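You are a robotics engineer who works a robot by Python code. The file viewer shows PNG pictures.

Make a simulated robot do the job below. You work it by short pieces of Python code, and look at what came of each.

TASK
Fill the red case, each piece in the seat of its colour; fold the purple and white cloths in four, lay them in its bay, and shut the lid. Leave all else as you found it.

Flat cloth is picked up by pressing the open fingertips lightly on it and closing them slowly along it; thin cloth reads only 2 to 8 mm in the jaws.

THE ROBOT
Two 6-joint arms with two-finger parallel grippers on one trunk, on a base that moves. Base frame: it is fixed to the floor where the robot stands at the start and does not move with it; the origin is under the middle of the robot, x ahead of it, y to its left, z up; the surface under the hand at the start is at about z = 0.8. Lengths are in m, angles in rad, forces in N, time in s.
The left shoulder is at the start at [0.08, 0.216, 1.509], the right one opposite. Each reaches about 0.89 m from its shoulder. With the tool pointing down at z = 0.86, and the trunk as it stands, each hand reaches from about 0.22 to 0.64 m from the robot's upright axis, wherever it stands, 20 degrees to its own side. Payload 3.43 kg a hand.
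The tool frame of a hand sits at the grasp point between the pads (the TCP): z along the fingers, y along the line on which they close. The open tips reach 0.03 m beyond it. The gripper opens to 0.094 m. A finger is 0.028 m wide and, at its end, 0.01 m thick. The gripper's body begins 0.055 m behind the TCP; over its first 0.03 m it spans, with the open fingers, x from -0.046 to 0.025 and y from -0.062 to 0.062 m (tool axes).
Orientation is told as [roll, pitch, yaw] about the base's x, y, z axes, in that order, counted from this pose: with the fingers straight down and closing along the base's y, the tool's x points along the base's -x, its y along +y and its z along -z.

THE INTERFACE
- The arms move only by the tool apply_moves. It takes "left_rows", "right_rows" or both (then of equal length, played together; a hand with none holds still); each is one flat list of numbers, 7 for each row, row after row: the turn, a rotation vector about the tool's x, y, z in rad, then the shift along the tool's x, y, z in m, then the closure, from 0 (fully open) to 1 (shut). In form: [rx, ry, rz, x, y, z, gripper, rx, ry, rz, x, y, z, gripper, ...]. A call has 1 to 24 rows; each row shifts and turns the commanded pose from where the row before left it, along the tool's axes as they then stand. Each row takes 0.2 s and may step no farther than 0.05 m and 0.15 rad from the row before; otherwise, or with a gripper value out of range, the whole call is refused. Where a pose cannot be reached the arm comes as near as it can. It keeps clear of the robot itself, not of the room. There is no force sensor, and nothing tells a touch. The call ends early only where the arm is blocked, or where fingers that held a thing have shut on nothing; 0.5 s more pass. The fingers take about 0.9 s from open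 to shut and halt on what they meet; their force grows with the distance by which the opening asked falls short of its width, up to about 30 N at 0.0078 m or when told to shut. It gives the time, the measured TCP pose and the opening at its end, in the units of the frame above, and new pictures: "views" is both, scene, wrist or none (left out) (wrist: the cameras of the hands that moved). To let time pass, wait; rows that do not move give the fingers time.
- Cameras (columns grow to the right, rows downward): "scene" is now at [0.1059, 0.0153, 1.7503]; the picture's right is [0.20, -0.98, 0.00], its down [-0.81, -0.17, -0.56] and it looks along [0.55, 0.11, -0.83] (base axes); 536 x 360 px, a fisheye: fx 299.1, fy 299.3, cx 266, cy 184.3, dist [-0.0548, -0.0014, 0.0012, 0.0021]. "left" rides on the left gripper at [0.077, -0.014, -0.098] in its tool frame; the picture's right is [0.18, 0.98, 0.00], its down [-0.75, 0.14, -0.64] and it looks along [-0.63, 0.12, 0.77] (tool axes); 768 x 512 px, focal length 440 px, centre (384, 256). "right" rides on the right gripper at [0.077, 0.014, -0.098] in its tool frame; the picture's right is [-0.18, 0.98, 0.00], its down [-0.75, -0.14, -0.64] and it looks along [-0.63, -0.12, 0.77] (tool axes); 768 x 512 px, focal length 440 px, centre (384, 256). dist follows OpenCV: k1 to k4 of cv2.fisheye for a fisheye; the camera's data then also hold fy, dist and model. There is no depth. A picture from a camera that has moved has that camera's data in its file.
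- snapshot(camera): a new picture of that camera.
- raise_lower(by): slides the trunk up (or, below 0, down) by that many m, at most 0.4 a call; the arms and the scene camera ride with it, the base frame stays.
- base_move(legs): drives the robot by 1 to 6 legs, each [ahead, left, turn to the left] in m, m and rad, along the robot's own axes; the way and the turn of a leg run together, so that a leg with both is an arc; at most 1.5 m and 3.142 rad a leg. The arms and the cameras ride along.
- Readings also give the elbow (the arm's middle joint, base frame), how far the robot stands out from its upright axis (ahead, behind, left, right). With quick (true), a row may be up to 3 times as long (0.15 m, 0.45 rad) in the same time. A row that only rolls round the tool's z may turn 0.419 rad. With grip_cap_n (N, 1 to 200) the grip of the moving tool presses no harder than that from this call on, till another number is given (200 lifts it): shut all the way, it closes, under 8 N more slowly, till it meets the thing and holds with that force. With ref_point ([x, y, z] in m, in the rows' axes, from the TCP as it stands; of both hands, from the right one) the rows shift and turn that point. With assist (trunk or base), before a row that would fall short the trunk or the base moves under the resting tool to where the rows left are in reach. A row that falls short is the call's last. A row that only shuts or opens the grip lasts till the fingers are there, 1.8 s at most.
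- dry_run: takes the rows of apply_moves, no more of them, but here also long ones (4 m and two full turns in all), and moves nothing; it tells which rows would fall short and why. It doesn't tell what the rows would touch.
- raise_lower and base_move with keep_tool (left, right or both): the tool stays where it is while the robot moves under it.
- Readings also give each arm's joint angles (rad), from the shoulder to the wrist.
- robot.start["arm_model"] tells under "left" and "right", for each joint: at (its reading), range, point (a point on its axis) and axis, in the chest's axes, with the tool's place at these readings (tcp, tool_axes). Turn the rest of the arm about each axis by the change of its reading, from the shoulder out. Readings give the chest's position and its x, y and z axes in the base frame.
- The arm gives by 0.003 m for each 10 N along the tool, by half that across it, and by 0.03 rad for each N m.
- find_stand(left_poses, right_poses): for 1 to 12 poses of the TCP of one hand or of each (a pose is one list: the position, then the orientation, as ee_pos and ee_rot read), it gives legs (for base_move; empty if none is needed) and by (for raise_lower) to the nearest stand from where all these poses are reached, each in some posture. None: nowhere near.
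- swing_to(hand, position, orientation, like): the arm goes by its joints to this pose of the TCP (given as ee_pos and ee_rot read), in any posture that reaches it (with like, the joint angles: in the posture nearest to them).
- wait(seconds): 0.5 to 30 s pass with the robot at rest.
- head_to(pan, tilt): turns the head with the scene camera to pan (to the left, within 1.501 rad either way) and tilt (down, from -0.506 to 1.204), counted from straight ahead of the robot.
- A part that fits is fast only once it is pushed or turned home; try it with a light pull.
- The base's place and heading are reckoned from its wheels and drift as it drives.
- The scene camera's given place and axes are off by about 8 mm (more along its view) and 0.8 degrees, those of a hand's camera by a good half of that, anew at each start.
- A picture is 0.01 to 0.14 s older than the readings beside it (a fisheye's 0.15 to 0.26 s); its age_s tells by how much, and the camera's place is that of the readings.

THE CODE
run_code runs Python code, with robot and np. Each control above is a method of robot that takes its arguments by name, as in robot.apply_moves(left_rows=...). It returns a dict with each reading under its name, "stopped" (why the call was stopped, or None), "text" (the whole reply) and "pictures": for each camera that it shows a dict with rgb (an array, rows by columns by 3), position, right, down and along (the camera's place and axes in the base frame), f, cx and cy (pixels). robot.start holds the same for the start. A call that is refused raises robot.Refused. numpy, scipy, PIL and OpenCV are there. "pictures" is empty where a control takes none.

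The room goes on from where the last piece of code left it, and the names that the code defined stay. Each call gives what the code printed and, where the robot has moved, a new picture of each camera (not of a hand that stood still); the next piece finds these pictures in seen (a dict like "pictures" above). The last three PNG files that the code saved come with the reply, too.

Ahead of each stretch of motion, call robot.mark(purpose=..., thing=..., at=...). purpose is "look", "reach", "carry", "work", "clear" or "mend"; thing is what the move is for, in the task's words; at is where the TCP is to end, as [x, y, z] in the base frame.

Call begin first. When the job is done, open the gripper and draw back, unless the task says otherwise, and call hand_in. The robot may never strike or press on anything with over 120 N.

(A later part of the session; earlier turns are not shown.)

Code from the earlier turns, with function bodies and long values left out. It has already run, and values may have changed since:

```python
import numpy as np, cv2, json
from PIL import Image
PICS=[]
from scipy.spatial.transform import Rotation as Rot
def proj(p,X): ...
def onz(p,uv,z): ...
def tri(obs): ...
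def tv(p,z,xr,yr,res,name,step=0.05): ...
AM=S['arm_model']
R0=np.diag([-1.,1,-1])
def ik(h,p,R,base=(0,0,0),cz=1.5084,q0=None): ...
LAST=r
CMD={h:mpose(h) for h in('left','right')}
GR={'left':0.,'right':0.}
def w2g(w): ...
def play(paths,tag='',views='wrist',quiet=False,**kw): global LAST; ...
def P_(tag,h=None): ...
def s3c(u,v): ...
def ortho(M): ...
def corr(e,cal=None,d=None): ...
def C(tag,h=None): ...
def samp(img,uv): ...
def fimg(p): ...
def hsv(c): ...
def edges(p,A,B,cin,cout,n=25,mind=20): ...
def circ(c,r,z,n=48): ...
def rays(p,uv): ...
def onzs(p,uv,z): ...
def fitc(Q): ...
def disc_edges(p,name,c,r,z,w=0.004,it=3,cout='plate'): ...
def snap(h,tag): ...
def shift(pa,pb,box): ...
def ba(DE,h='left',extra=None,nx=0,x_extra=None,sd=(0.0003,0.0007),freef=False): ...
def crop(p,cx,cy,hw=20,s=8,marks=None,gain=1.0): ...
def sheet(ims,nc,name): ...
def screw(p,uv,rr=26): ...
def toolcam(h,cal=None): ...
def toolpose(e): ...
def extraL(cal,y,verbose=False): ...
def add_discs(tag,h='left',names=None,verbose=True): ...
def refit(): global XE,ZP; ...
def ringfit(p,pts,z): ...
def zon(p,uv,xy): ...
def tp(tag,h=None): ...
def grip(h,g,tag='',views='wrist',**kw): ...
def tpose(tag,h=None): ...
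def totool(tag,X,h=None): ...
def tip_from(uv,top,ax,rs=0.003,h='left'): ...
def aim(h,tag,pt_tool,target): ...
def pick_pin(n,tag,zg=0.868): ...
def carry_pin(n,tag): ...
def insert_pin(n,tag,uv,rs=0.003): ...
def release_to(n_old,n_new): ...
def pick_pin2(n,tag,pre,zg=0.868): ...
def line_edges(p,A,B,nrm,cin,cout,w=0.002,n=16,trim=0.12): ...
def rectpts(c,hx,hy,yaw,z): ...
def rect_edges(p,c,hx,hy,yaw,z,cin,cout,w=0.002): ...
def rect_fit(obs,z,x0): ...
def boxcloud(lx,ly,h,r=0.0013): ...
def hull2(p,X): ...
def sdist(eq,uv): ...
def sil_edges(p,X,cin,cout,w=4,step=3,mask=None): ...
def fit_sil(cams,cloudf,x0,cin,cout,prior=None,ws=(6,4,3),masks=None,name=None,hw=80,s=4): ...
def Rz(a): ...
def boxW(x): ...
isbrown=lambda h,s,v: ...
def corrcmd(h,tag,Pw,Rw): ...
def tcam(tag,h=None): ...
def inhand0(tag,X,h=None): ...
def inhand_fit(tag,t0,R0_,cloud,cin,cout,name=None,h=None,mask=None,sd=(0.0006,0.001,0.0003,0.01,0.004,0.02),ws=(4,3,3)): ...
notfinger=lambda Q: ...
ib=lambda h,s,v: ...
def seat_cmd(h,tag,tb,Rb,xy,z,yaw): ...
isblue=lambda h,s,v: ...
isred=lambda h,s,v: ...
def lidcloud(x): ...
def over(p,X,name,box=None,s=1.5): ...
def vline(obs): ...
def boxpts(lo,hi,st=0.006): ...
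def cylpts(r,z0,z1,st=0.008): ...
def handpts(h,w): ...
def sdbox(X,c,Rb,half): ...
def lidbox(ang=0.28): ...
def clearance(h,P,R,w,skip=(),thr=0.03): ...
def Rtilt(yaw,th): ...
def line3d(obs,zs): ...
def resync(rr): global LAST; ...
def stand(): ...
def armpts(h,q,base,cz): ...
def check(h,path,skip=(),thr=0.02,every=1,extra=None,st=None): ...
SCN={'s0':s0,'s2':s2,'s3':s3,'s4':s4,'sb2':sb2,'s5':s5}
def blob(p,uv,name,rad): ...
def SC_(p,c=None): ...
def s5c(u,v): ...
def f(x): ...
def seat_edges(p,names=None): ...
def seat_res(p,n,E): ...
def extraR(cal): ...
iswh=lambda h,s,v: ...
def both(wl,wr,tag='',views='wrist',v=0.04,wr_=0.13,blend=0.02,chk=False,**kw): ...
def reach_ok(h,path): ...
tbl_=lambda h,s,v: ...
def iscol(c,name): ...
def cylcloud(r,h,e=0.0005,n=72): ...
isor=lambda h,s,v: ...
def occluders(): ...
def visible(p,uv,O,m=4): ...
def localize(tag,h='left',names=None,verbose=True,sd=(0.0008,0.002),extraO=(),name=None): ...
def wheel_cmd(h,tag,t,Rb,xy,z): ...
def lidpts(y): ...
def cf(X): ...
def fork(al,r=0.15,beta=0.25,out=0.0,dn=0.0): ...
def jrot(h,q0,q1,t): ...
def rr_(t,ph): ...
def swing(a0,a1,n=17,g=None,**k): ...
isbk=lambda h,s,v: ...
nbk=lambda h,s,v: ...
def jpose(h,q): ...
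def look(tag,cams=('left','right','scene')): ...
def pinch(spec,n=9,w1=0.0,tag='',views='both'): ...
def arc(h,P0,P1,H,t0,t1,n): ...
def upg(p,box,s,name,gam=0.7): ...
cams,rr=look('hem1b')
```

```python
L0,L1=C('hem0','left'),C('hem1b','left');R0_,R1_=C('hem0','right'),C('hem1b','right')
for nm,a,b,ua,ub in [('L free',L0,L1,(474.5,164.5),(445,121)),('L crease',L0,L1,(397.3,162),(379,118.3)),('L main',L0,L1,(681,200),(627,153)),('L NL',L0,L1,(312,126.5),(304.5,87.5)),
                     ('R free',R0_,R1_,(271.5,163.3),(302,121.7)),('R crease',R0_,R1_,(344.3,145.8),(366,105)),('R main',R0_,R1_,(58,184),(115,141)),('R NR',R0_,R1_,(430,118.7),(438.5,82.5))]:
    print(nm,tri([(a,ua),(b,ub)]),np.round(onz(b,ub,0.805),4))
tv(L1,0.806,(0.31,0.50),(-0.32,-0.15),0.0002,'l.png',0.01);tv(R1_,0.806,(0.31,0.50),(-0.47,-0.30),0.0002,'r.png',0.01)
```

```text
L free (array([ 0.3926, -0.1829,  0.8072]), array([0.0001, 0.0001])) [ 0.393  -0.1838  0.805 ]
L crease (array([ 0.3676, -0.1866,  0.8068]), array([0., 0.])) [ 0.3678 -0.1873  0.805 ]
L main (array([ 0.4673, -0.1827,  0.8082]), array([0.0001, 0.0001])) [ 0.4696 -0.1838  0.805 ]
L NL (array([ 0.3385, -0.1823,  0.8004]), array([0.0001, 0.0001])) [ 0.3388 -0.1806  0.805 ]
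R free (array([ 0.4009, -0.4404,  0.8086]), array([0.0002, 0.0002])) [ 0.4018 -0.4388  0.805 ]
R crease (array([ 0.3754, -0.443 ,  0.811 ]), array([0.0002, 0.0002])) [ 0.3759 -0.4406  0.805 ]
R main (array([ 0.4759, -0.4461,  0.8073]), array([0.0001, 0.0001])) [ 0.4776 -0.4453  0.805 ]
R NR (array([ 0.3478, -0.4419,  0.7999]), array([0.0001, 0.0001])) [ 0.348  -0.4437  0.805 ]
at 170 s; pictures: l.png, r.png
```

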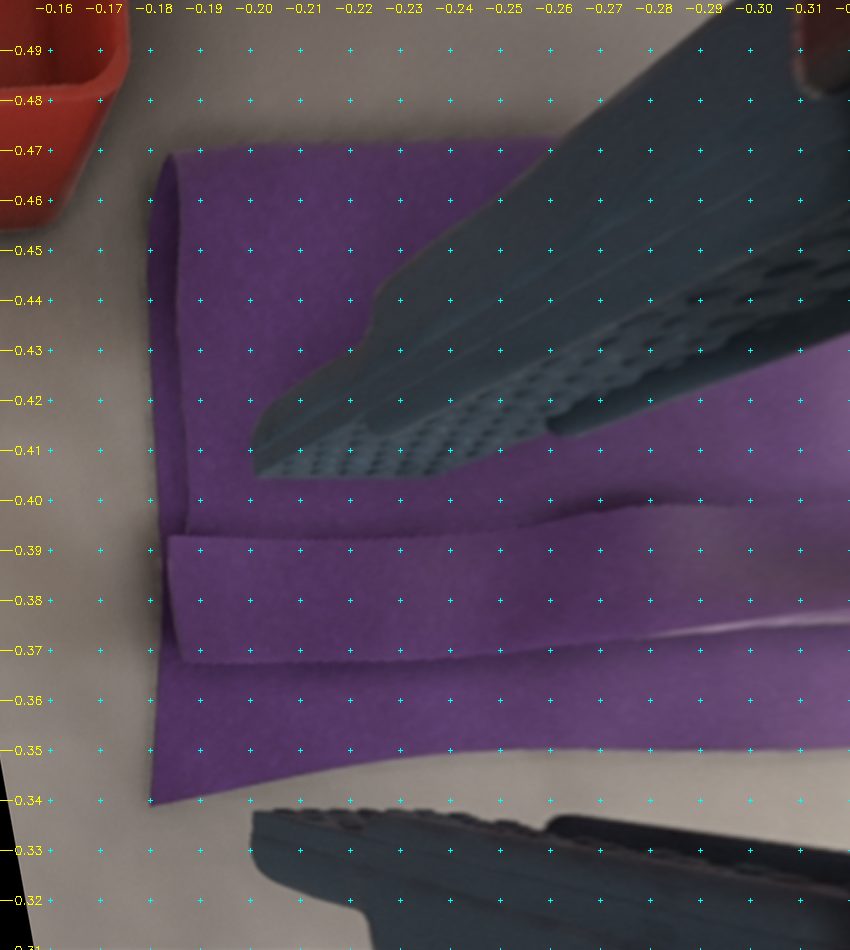

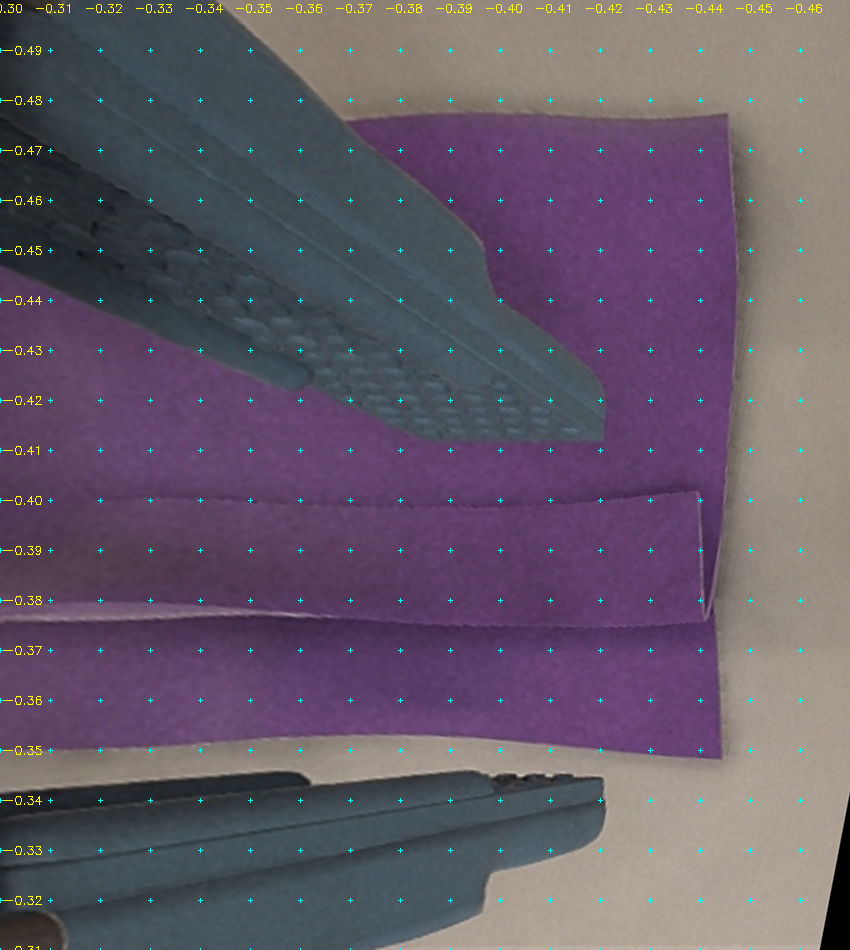

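```python
W=0.07
xeL,xeR=0.3935,0.399
pl=np.array([xeL+0.005-W/2,-0.243,0.834]);pr=np.array([xeR+0.005-W/2,-0.388,0.834])
robot.mark(purpose='mend',thing='hem of the purple cloth',at=list(pl))
rr=both([(pl+[0.002,0,0.022],None,w2g(W)),(pl,None,None)],[(pr+[0.002,0,0.022],None,w2g(W)),(pr,None,None)],'hem2',views='none',v=0.014,blend=0.008)
cams,rr=look('hem2b')
upg(cams['left'],(300,110,620,380),3.5,'l.png');upg(cams['right'],(150,110,470,380),3.5,'r.png')
```

```text
left pos [ 0.3642 -0.2425  0.8344] rot [-0.004, 0.0, -1.573] w 0.0709 | meas-cmd mm [0.7 0.5 0.4] rot [ 0.     0.004 -0.002] q [-0.644, -0.218, 0.0, 1.693, 0.002, -1.478, -0.922]
right pos [ 0.37   -0.387   0.8343] rot [0.002, 0.003, 1.571] w 0.0695 | meas-cmd mm [1.  1.  0.3] rot [-0.003  0.002  0.   ] q [-0.511, -0.257, 0.0, 1.726, -0.002, -1.473, -1.066]
t 172.0 chest [0.0681, -0.2938, 1.4682] stopped None
at 172 s; pictures: scene, right, left, l.png, r.png
```

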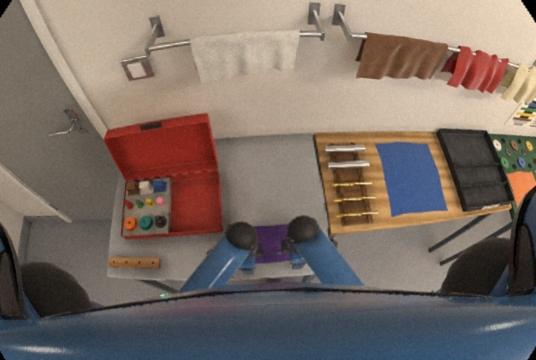

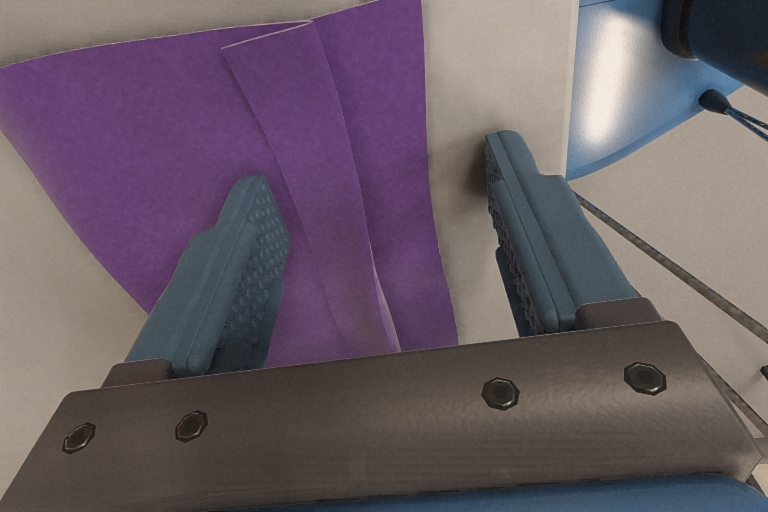

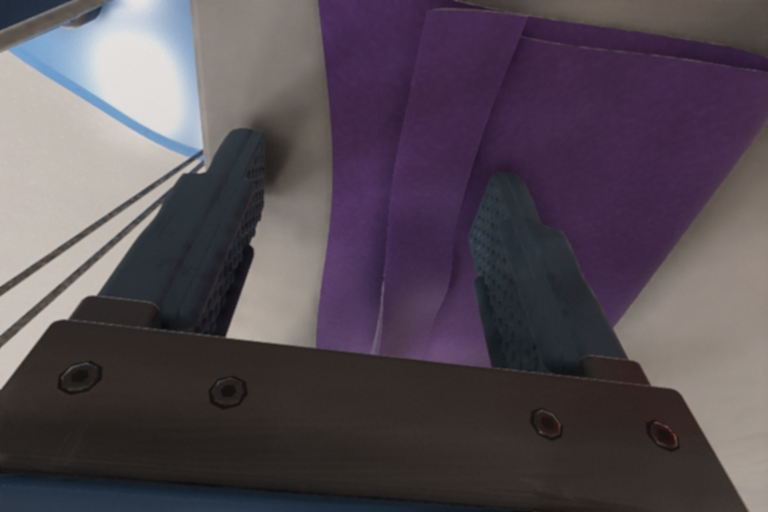

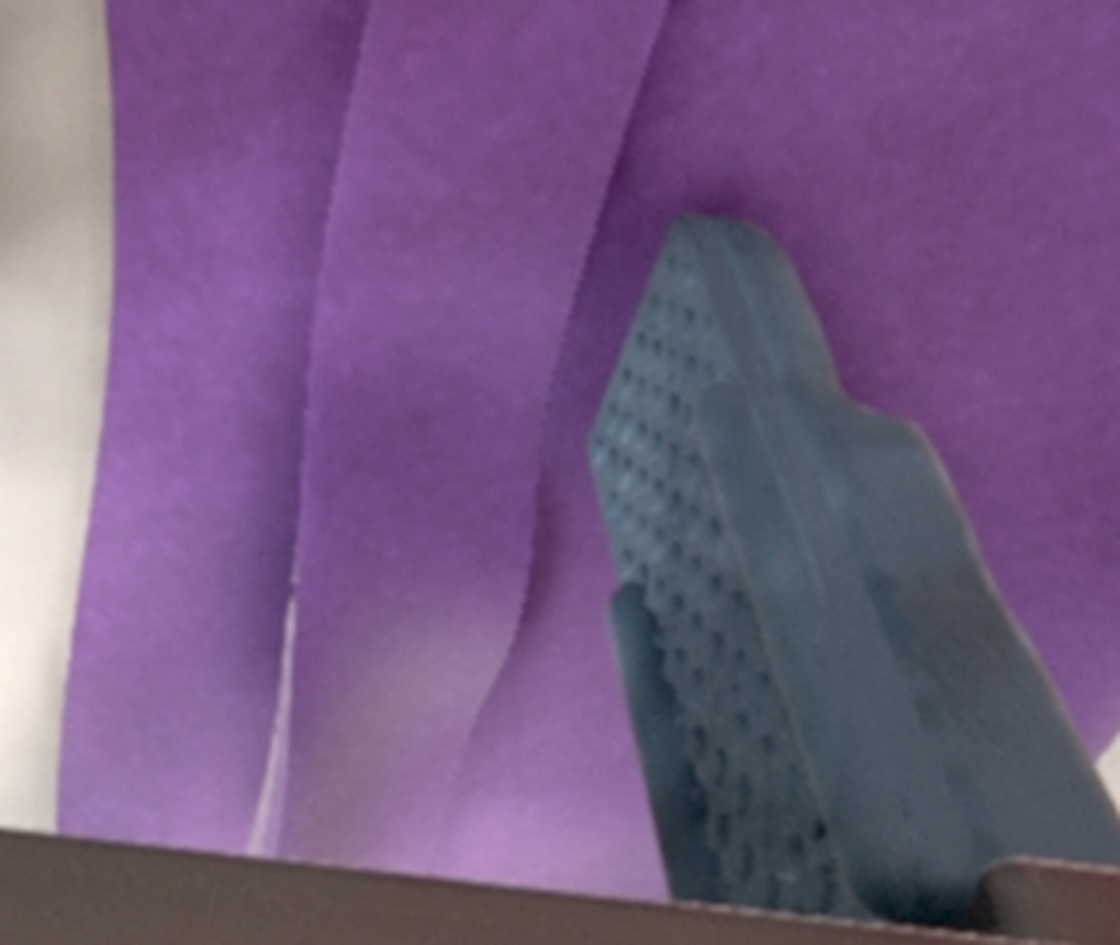

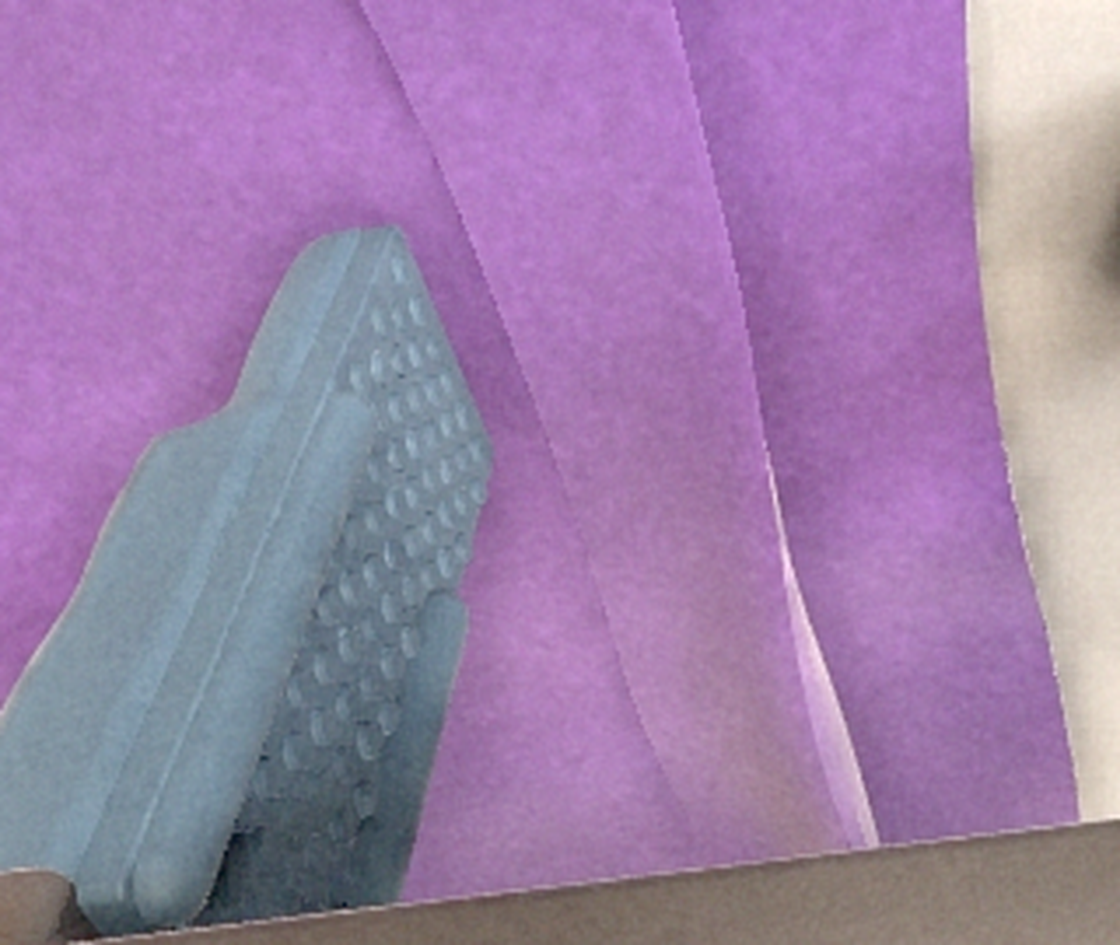

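```python
for h,uv in [('left',[(300+590/3.5,110+445/3.5),(300+540/3.5,110+450/3.5),(300+678/3.5,110+218/3.5),(300+607/3.5,110+205/3.5)]),('right',[(150+493/3.5,110+462/3.5),(150+553/3.5,110+450/3.5),(150+402/3.5,110+228/3.5),(150+460/3.5,110+215/3.5)])]:
    print(h,[np.round(onz(cams[h],u,z),4) for u,z in zip(uv,[0.8045,0.807,0.8045,0.807])])
st=[(-0.004,0),(-0.0075,0),(-0.0095,0.002),(-0.012,0.0055),(-0.015,0.0095),(-0.018,0.013)]
PP={h:[(p+[dx,0,dz],CMD[h][1],GR[h]) for dx,dz in st] for h,p in [('left',pl),('right',pr)]}
rr=play(PP,'hem3','none')
cams,rr=look('hem3b')
upg(cams['left'],(300,10,620,380),2.8,'l.png');upg(cams['right'],(150,10,470,380),2.8,'r.png')
```

```text
left [array([ 0.4002, -0.255 ,  0.8045]), array([ 0.3945, -0.2548,  0.807 ]), array([ 0.4002, -0.2281,  0.8045]), array([ 0.3926, -0.2268,  0.807 ])]
right [array([ 0.4056, -0.3723,  0.8045]), array([ 0.398 , -0.3745,  0.807 ]), array([ 0.4049, -0.4005,  0.8045]), array([ 0.3983, -0.402 ,  0.807 ])]
left pos [ 0.3463 -0.2421  0.8469] rot [-0.004, 0.002, -1.573] w 0.0709 | meas-cmd mm [ 0.8  0.9 -0.1] rot [ 0.002  0.004 -0.002] q [-0.686, -0.262, 0.0, 1.772, 0.002, -1.511, -0.88]
right pos [ 0.351  -0.3869  0.8478] rot [0.002, 0.003, 1.571] w 0.0695 | meas-cmd mm [0.  1.1 0.8] rot [-0.003  0.002  0.   ] q [-0.55, -0.309, 0.0, 1.81, -0.002, -1.504, -1.028]
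t 173.6 chest [0.068, -0.2937, 1.4682] stopped None
at 174 s; pictures: scene, right, left, l.png, r.png
```

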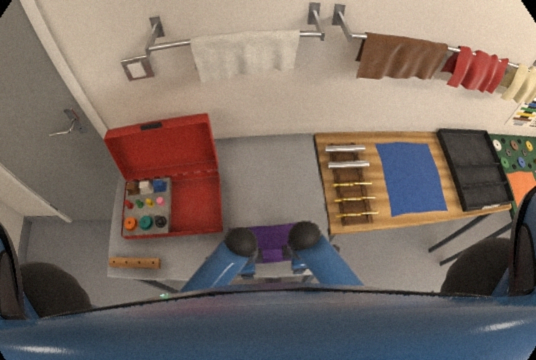

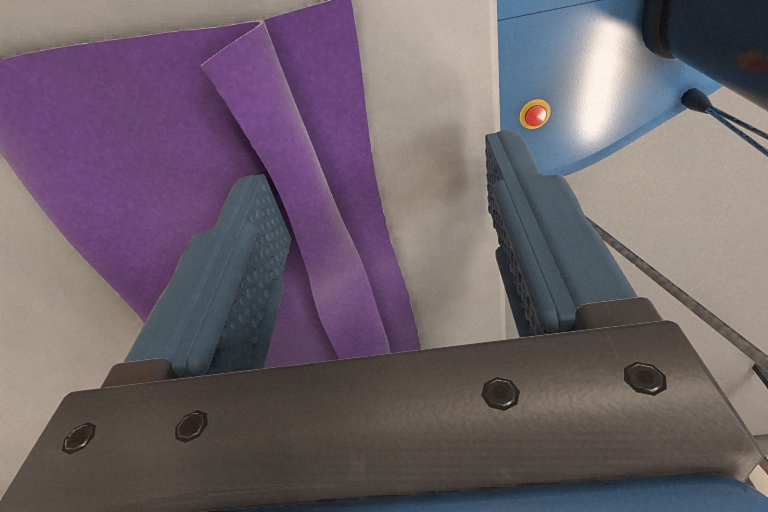

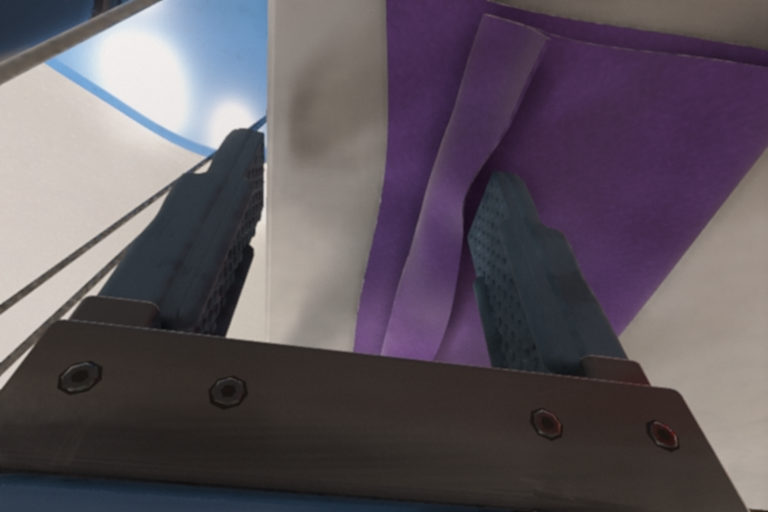

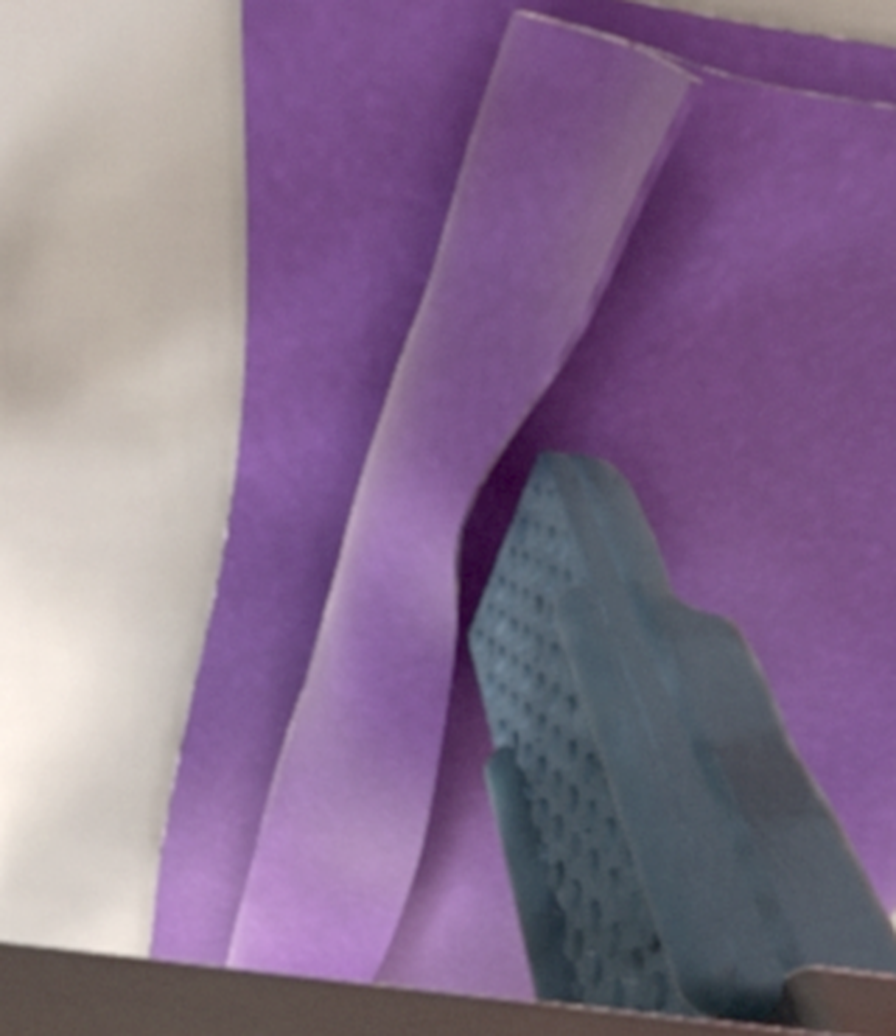

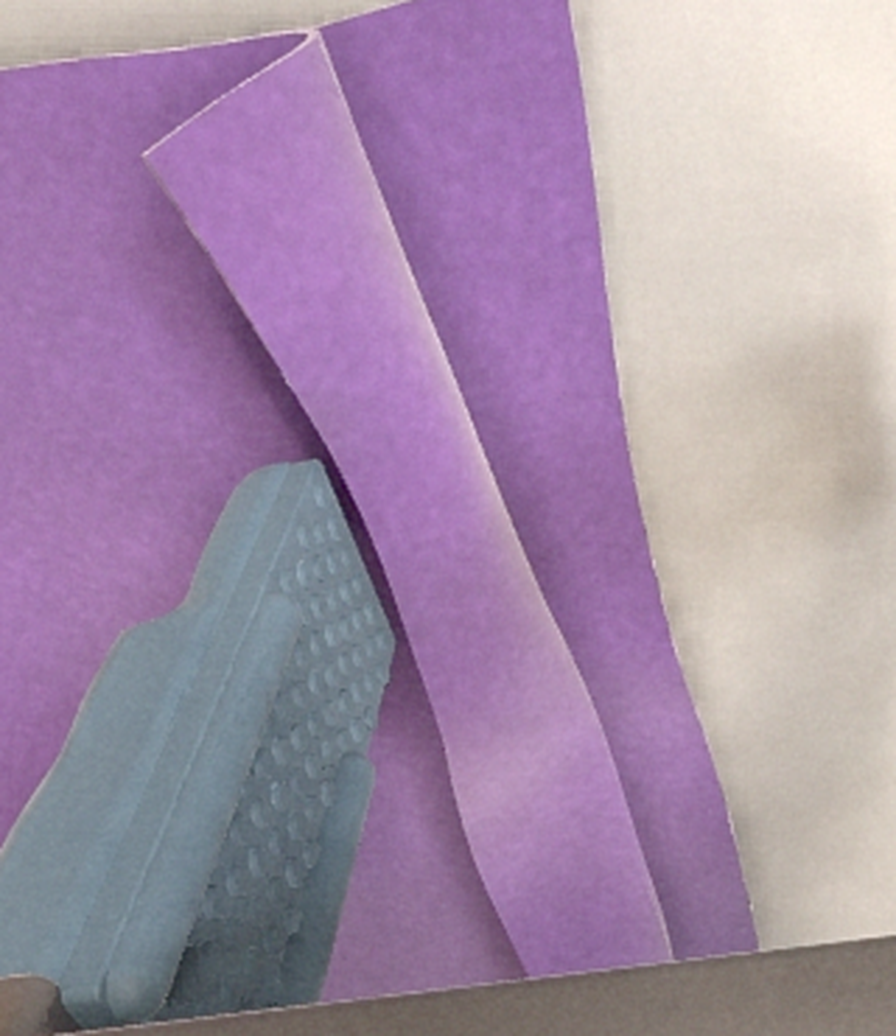

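```python
tv(cams['left'],0.805,(0.32,0.44),(-0.32,-0.17),0.00017,'l.png',0.01);tv(cams['right'],0.805,(0.32,0.44),(-0.46,-0.31),0.00017,'r.png',0.01)
print(cams['left']['position'],cams['right']['position'])
```

```text
[ 0.3354 -0.1645  0.9429] [ 0.3346 -0.4643  0.9444]
at 174 s; pictures: l.png, r.png
```

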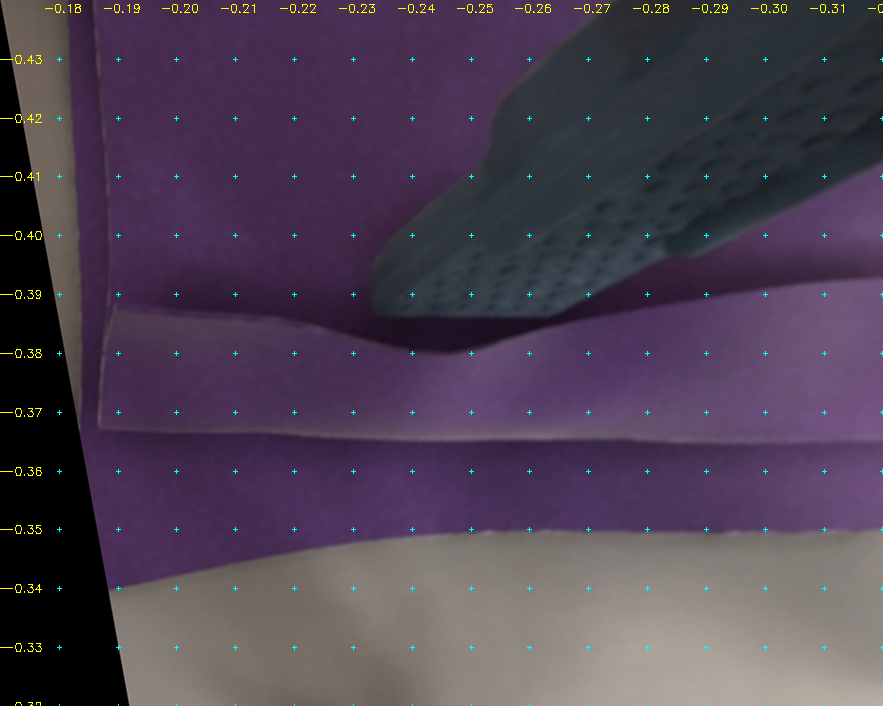

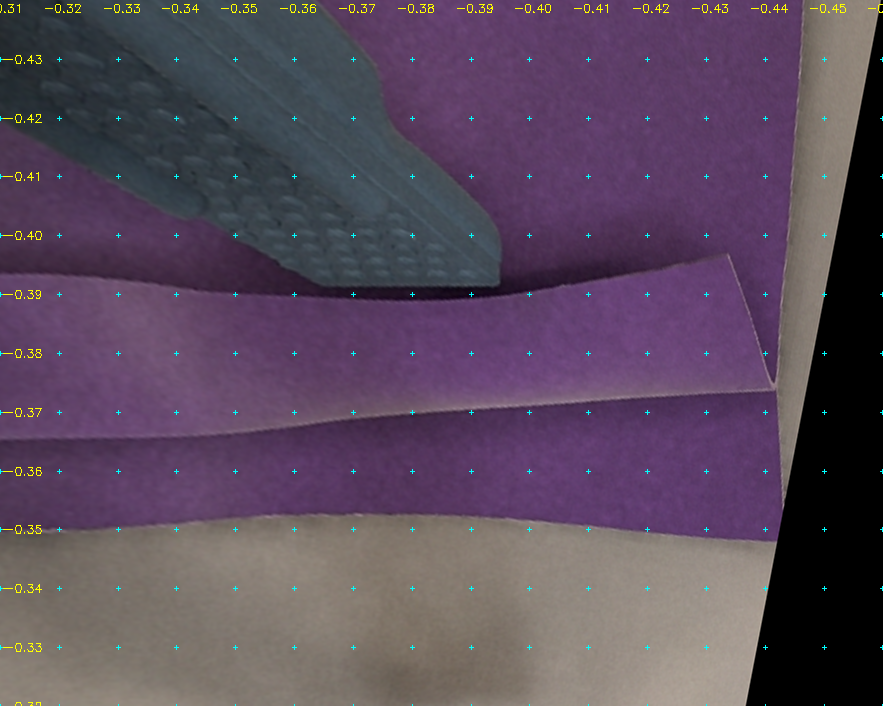

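```python
st=[(-0.022,0.0145),(-0.027,0.0155),(-0.033,0.015),(-0.040,0.013),(-0.047,0.011),(-0.054,0.009),(-0.058,0.008)]
PP={h:[(p+[dx,0,dz],CMD[h][1],GR[h]) for dx,dz in st] for h,p in [('left',pl),('right',pr)]}
for h in PP: check(h,PP[h],every=6,skip=('table',))
rr=play(PP,'hem4','none')
cams,rr=look('hem4b')
```

```text
0 [ 0.342 -0.243  0.848]  [-0.71 -0.26  1.78  0.   -1.51 -0.87] {}
6 [ 0.306 -0.243  0.842]  [-0.81 -0.33  1.81  0.   -1.48 -0.77] {}
0 [ 0.347 -0.388  0.848]  [-0.54 -0.33  1.83  0.   -1.5  -1.02] {}
6 [ 0.311 -0.388  0.842]  [-0.63 -0.41  1.86  0.   -1.45 -0.93] {}
left pos [ 0.306  -0.242   0.8423] rot [-0.002, 0.002, -1.573] w 0.0709 | meas-cmd mm [0.5 1.  0.3] rot [ 0.002  0.002 -0.002] q [-0.799, -0.34, 0.0, 1.817, 0.002, -1.478, -0.768]
right pos [ 0.3113 -0.3874  0.8425] rot [0.002, 0.003, 1.571] w 0.0695 | meas-cmd mm [0.3 0.6 0.5] rot [-0.003  0.002  0.   ] q [-0.649, -0.394, 0.0, 1.855, -0.002, -1.464, -0.93]
t 175.6 chest [0.068, -0.2938, 1.4682] stopped None
at 176 s; pictures: scene, right, left
```

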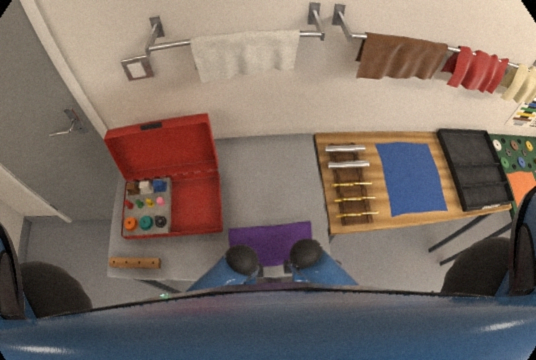

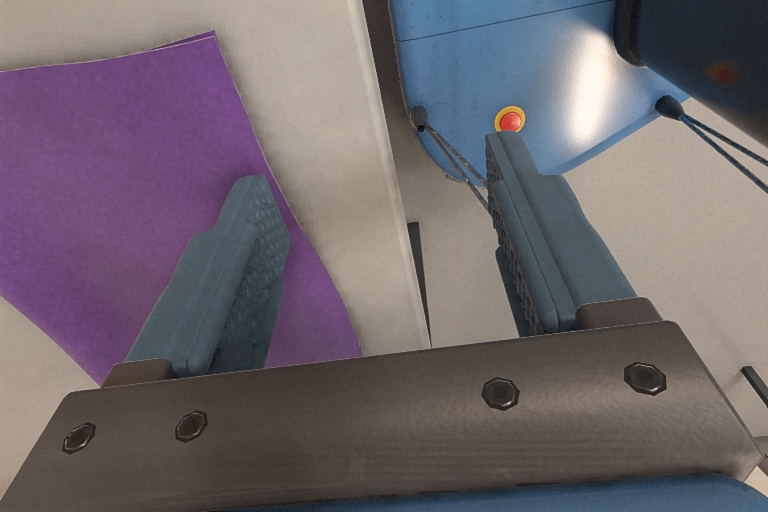

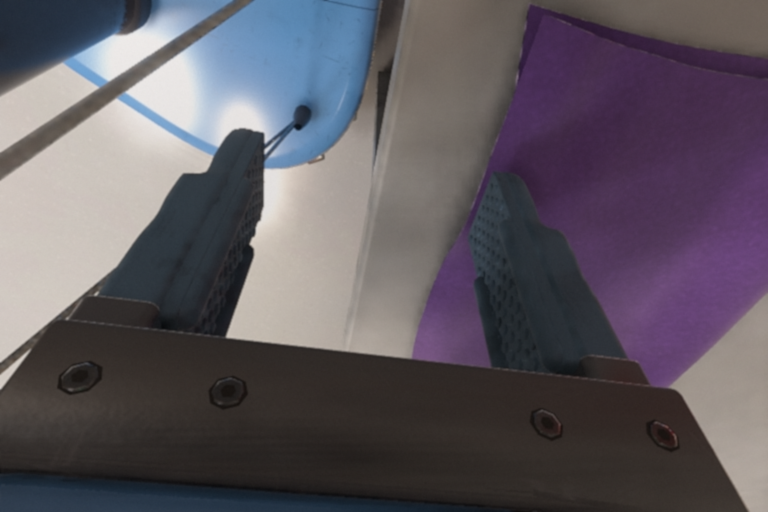

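```python
for i,(c,t,p) in enumerate(PICS):
    if c=='scene': print(i,t,np.round(p['position'],3),np.round(p['along'],2))
print(list(SCN.keys()))
def wcrop(p,half=62,s=6):
    q=SC_(p);uv=np.array(proj(q,np.array([0.745,-0.29,1.25]))).ravel();u,v=int(uv[0]),int(uv[1])
    x0,y0=max(0,u-half-10),max(0,v-half//2-12);x1,y1=min(536,x0+2*half+20),min(360,y0+half+24)
    a=np.zeros((half+24,2*half+20,3),np.uint8);b=p['rgb'][y0:y1,x0:x1];a[:b.shape[0],:b.shape[1]]=b
    return np.array(Image.fromarray(a).resize((a.shape[1]*s,a.shape[0]*s),Image.LANCZOS)),(x0,y0)
# average repeated frames from the same stand to cut the grain
groups={}
for i,(c,t,p) in enumerate(PICS):
    if c=='scene': groups.setdefault(tuple(np.round(np.r_[p['position'],p['along']],2)),[]).append(p)
ims=[]
for k,g in groups.items():
    p=dict(g[0]);p['rgb']=np.mean([x['rgb'] for x in g],0).astype(np.uint8)
    try:
        im,o=wcrop(p);ims.append(im);print(k,len(g),o)
    except Exception as e: print(k,e)
rows=[np.hstack(ims[i:i+2]+[np.zeros_like(ims[0])]*(2-len(ims[i:i+2]))) for i in range(0,len(ims),2)]
Image.fromarray(np.vstack(rows[:3])).save('s.png')
if len(rows)>3: Image.fromarray(np.vstack(rows[3:6])).save('s2.png')
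```

```text
0 start [0.106 0.015 1.75 ] [ 0.55  0.11 -0.83]
3 h1 [ 0.101 -0.053  1.765] [ 0.56 -0.42 -0.72]
4 h2 [ 0.098 -0.003  1.741] [ 0.45 -0.02 -0.89]
5 b1 [ 0.138 -0.063  1.742] [ 0.45 -0.02 -0.89]
8 b2 [ 0.204 -0.073  1.742] [ 0.46 -0.02 -0.89]
9 s3 [ 0.209 -0.074  1.612] [ 0.45 -0.02 -0.89]
10 s6 [ 0.208 -0.074  1.612] [ 0.45 -0.02 -0.89]
11 m1 [ 0.209 -0.074  1.612] [ 0.45 -0.02 -0.89]
12 c0 [ 0.166 -0.3    1.701] [ 0.45 -0.02 -0.89]
13 c1 [ 0.164 -0.298  1.701] [ 0.45 -0.03 -0.89]
14 c2 [ 0.165 -0.298  1.701] [ 0.45 -0.03 -0.89]
15 c3 [ 0.166 -0.298  1.701] [ 0.45 -0.03 -0.89]
16 c4 [ 0.166 -0.298  1.701] [ 0.45 -0.03 -0.89]
17 c5 [ 0.166 -0.298  1.701] [ 0.45 -0.03 -0.89]
18 hem0 [ 0.166 -0.298  1.701] [ 0.45 -0.03 -0.89]
19 hem1 [ 0.166 -0.298  1.701] [ 0.45 -0.03 -0.89]
20 hem1b [ 0.166 -0.298  1.701] [ 0.45 -0.03 -0.89]
21 hem2b [ 0.166 -0.298  1.701] [ 0.45 -0.03 -0.89]
22 hem3b [ 0.166 -0.298  1.701] [ 0.45 -0.03 -0.89]
23 hem4b [ 0.166 -0.298  1.701] [ 0.45 -0.03 -0.89]
['s0', 's2', 's3', 's4', 'sb2', 's5']
(np.float64(0.11), np.float64(0.02), np.float64(1.75), np.float64(0.55), np.float64(0.11), np.float64(-0.83)) 1 (347, 70)
(np.float64(0.1), np.float64(-0.05), np.float64(1.76), np.float64(0.56), np.float64(-0.42), np.float64(-0.72)) 1 (126, 100)
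(np.float64(0.1), np.float64(-0.0), np.float64(1.74), np.float64(0.45), np.float64(-0.02), np.float64(-0.89)) 1 (285, 8)
(np.float64(0.14), np.float64(-0.06), np.float64(1.74), np.float64(0.45), np.float64(-0.02), np.float64(-0.89)) 1 (268, 16)
(np.float64(0.2), np.float64(-0.07), np.float64(1.74), np.float64(0.46), np.float64(-0.02), np.float64(-0.89)) 1 (270, 32)
(np.float64(0.21), np.float64(-0.07), np.float64(1.61), np.float64(0.45), np.float64(-0.02), np.float64(-0.89)) 3 (279, 0)
(np.float64(0.17), np.float64(-0.3), np.float64(1.7), np.float64(0.45), np.float64(-0.02), np.float64(-0.89)) 1 (178, 11)
(np.float64(0.16), np.float64(-0.3), np.float64(1.7), np.float64(0.45), np.float64(-0.03), np.float64(-0.89)) 1 (178, 11)
(np.float64(0.17), np.float64(-0.3), np.float64(1.7), np.float64(0.45), np.float64(-0.03), np.float64(-0.89)) 10 (179, 11)
at 176 s; pictures: s.png, s2.png
```

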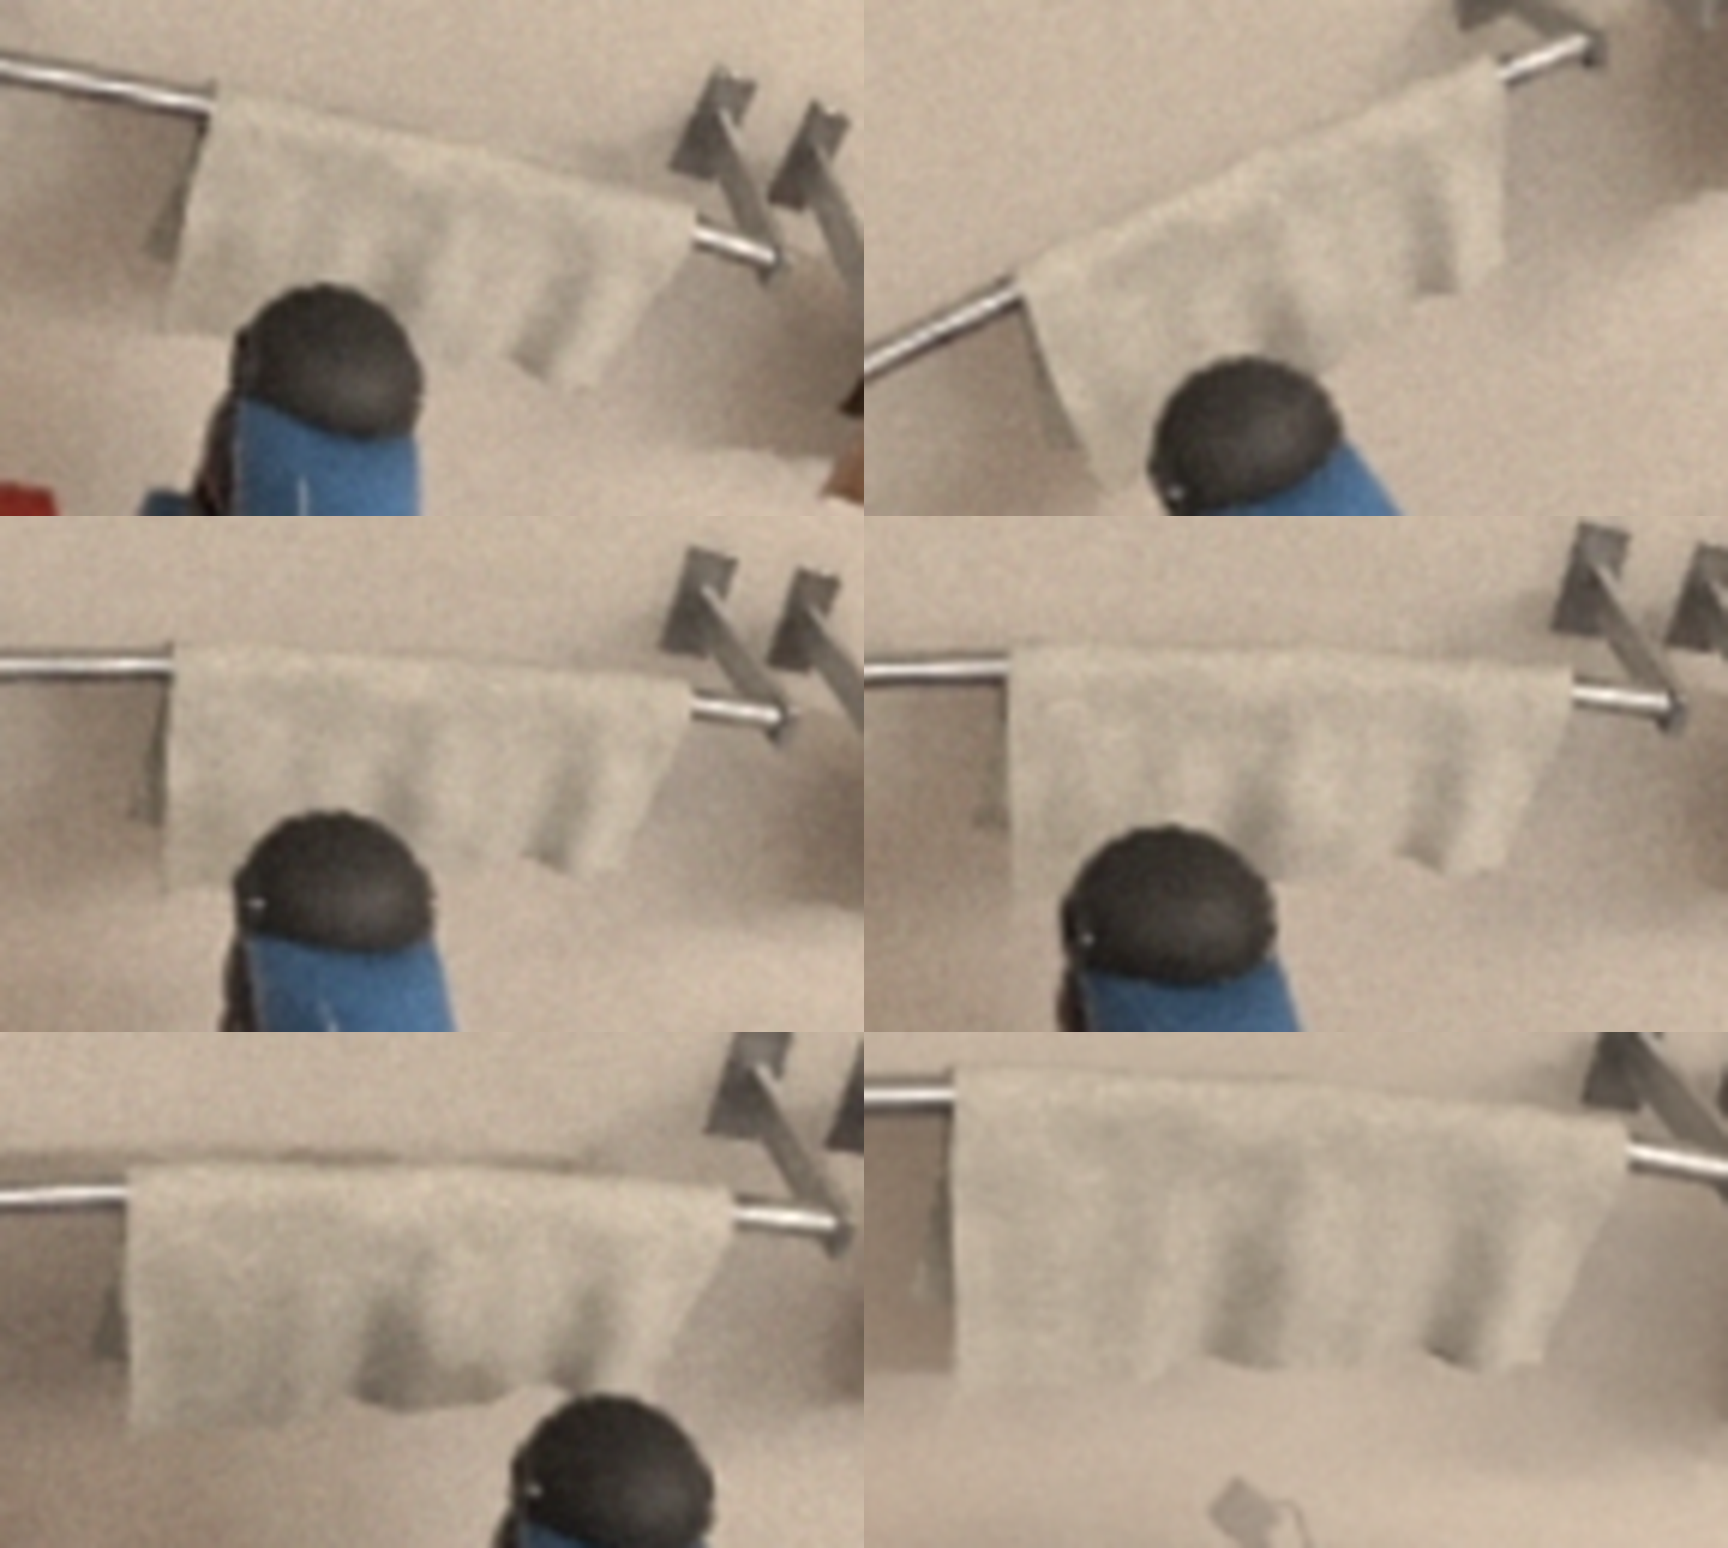

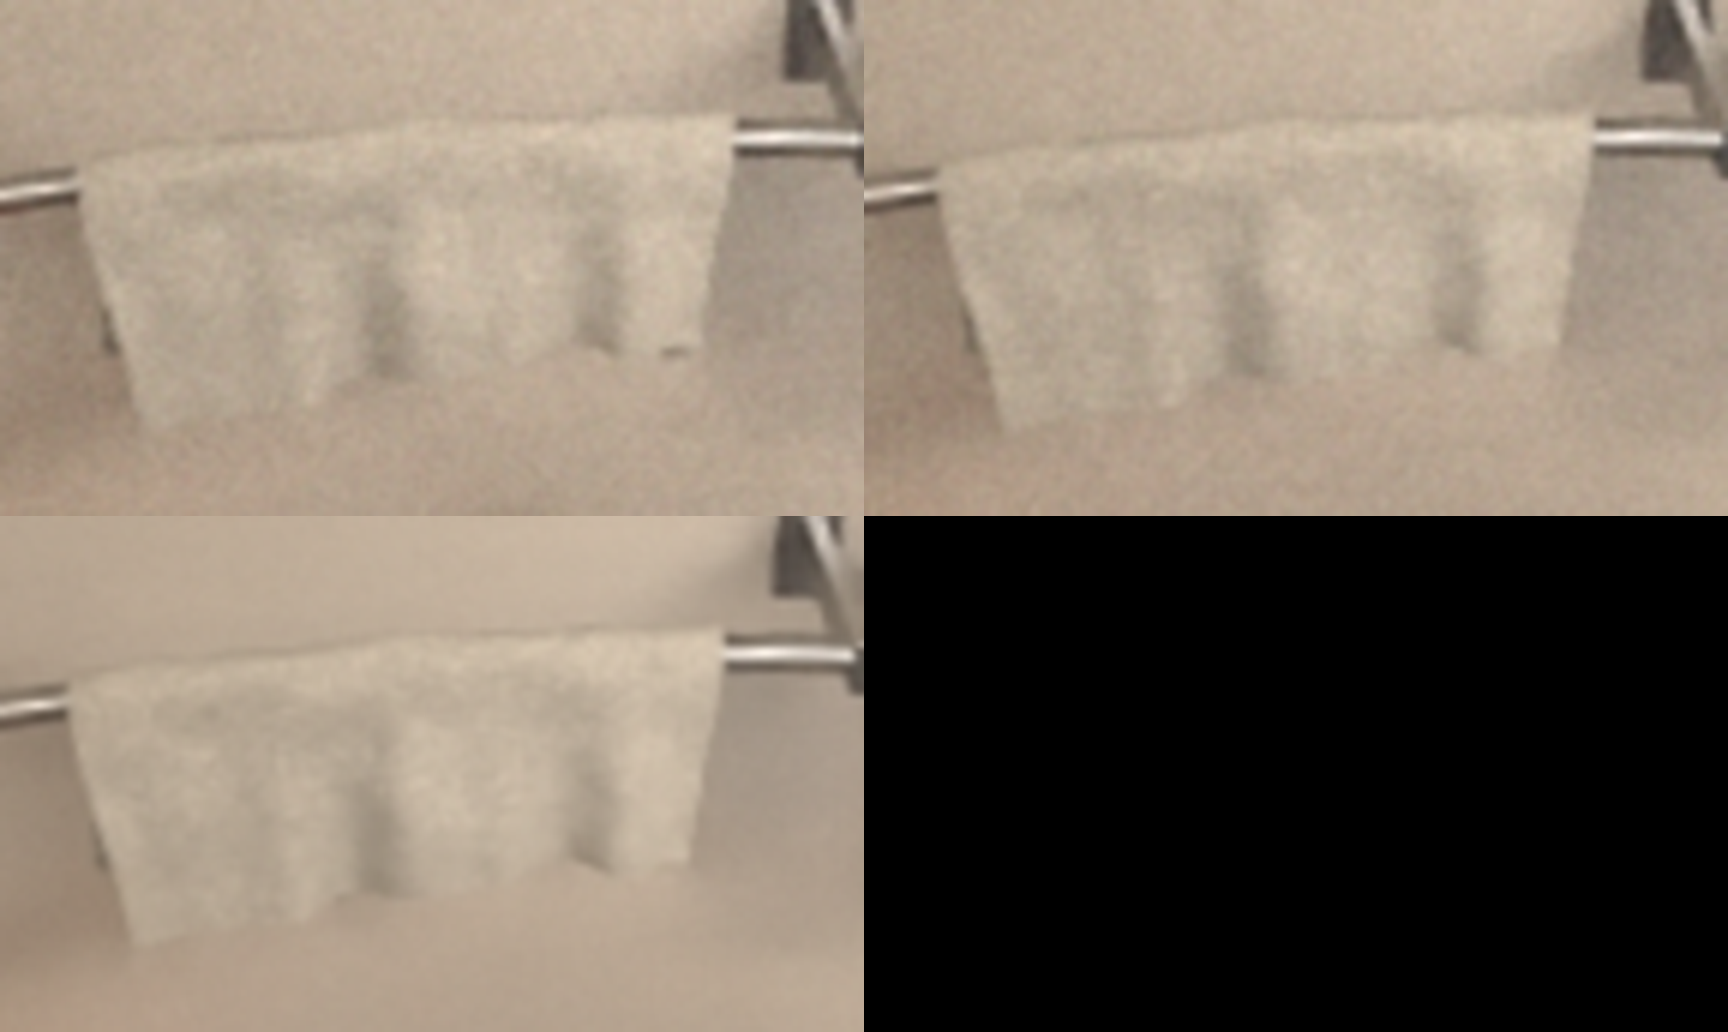

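```python
print(AM['left']['range'],AM['right']['range'],stand())
def Rlean(lean,yaw,az=0.0):
    """vertical tool with this yaw, then leaned forward (tip ahead) by lean, about an axis turned by az"""
    return Rz(az)@Rot.from_euler('y',-lean).as_matrix()@Rz(yaw)@R0
print(np.round(Rlean(0.5,-np.pi/2),2))
PC=np.array([0.408,-0.3133,0.0])
wl=[((0.325,-0.25,0.872),Rlean(0,-1.35),None),(PC+[0,0,0.868],Rlean(0,0.015),w2g(0.05))]
wr=[((0.325,-0.42,0.885),None,None),((0.42,-0.545,0.99),Rlean(0.6,np.pi/2),w2g(0.05))]
P=both(wl,wr,chk=2,v=0.035,wr_=0.14)
def armgap(P):
    base,cz=stand();q={h:np.array(LAST[h+'_joint angles']) for h in ['left','right']};out=[]
    N=max(len(p) for p in P.values())
    for i in range(N):
        S={}
        for h in q:
            p=P[h][min(i,len(P[h])-1)] if h in P else (CMD[h][0],CMD[h][1],GR[h])
            q[h],e=ik(h,p[0],p[1],base,cz,q[h]);sh,el,f0,wr=armpts(h,q[h],base,cz)
            t=np.linspace(0,1,15)[:,None];F=np.vstack([f0*(1-t)+wr*t,wr*(1-t)+(p[0]-0.09*p[1][:,2])*t]);rad=np.r_[np.linspace(0.05,0.045,15),np.full(15,0.045)]
            H=np.vstack(list(handpts(h,0.094*(1-p[2])).values()))@p[1].T+p[0]
            S[h]=(np.vstack([F,H]),np.r_[rad,np.zeros(len(H))])
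        from scipy.spatial.distance import cdist
        D=cdist(S['left'][0],S['right'][0])-S['left'][1][:,None]-S['right'][1][None];out.append(round(D.min()*1000))
    return out
print(armgap(P))
```

```text
[[-1.8675, 1.8675], [-1.15192, 2.16421], [0.0, 0.0], [0.03491, 2.56563], [-2.86234, 2.86234], [-2.00713, 2.00713], [-3.00197, 3.00197]] [[-1.8675, 1.8675], [-1.15192, 2.16421], [0.0, 0.0], [0.03491, 2.56563], [-2.86234, 2.86234], [-2.00713, 2.00713], [-3.00197, 3.00197]] ((0.068, -0.2938, np.float64(0.007199875587869692)), 1.4682)
[[-0.    0.88  0.48]
 [ 1.    0.    0.  ]
 [-0.    0.48 -0.88]]
left
0 [ 0.312 -0.245  0.852]  [-0.8  -0.32  1.83  0.   -1.51 -0.7 ] {}
2 [ 0.333 -0.256  0.872]  [-0.77 -0.27  1.85  0.   -1.59 -0.46] {}
4 [ 0.349 -0.268  0.871]  [-0.76 -0.21  1.8   0.   -1.59 -0.2 ] {}
6 [ 0.366 -0.281  0.87 ]  [-0.75 -0.15  1.75  0.   -1.59  0.07] {}
8 [ 0.382 -0.294  0.869]  [-0.75 -0.1   1.69  0.   -1.59  0.33] {}
10 [ 0.399 -0.306  0.868]  [-0.74 -0.04  1.63  0.   -1.59  0.6 ] {}
12 [ 0.408 -0.313  0.868]  [-0.74 -0.01  1.59  0.   -1.58  0.75] {}
right
0 [ 0.314 -0.395  0.851]  [-0.6  -0.42  1.89  0.   -1.48 -0.96] {}
2 [ 0.326 -0.419  0.882]  [-0.46 -0.44  2.01  0.   -1.57 -1.1 ] {}
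4 [ 0.345 -0.446  0.907]  [-0.34 -0.49  2.11 -0.04 -1.5  -1.22] {}
6 [ 0.366 -0.474  0.931]  [-0.2  -0.53  2.19 -0.05 -1.41 -1.36] {}
8 [ 0.387 -0.502  0.954]  [-0.04 -0.56  2.25 -0.02 -1.3  -1.53] {}
10 [ 0.408 -0.53   0.977]  [ 0.14 -0.56  2.29  0.07 -1.2  -1.71] {}
12 [ 0.42  -0.545  0.99 ]  [ 0.24 -0.56  2.3   0.14 -1.16 -1.82] {}
[53, 55, 57, 61, 67, 76, 88, 102, 114, 122, 130, 137, 140]
at 176 s; pictures: none, as the robot has not moved
```

```python
robot.mark(purpose='reach',thing='purple cloth',at=[0.408,-0.3133,0.831])
rr=play(P,'p2a','none')
cams,rr=look('p2b')
tv(cams['scene'],0.803,(0.30,0.55),(-0.48,-0.14),0.0004,'s.png',0.02)
tv(cams['left'],0.804,(0.30,0.50),(-0.46,-0.16),0.0003,'l.png',0.02)
```

```text
left pos [ 0.409  -0.3126  0.8681] rot [0.0, 0.003, 0.014] w 0.0508 | meas-cmd mm [1.  0.7 0.1] rot [-0.     0.003 -0.001] q [-0.724, -0.014, 0.0, 1.6, 0.002, -1.588, 0.747]
right pos [ 0.4203 -0.5441  0.9908] rot [-0.6, 0.005, 1.571] w 0.0493 | meas-cmd mm [0.3 0.9 0.8] rot [-0.005 -0.     0.   ] q [0.199, -0.548, 0.0, 2.299, 0.122, -1.162, -1.794]
t 178.7 chest [0.0681, -0.2938, 1.4682] stopped None
at 179 s; pictures: scene, right, left, s.png, l.png
```

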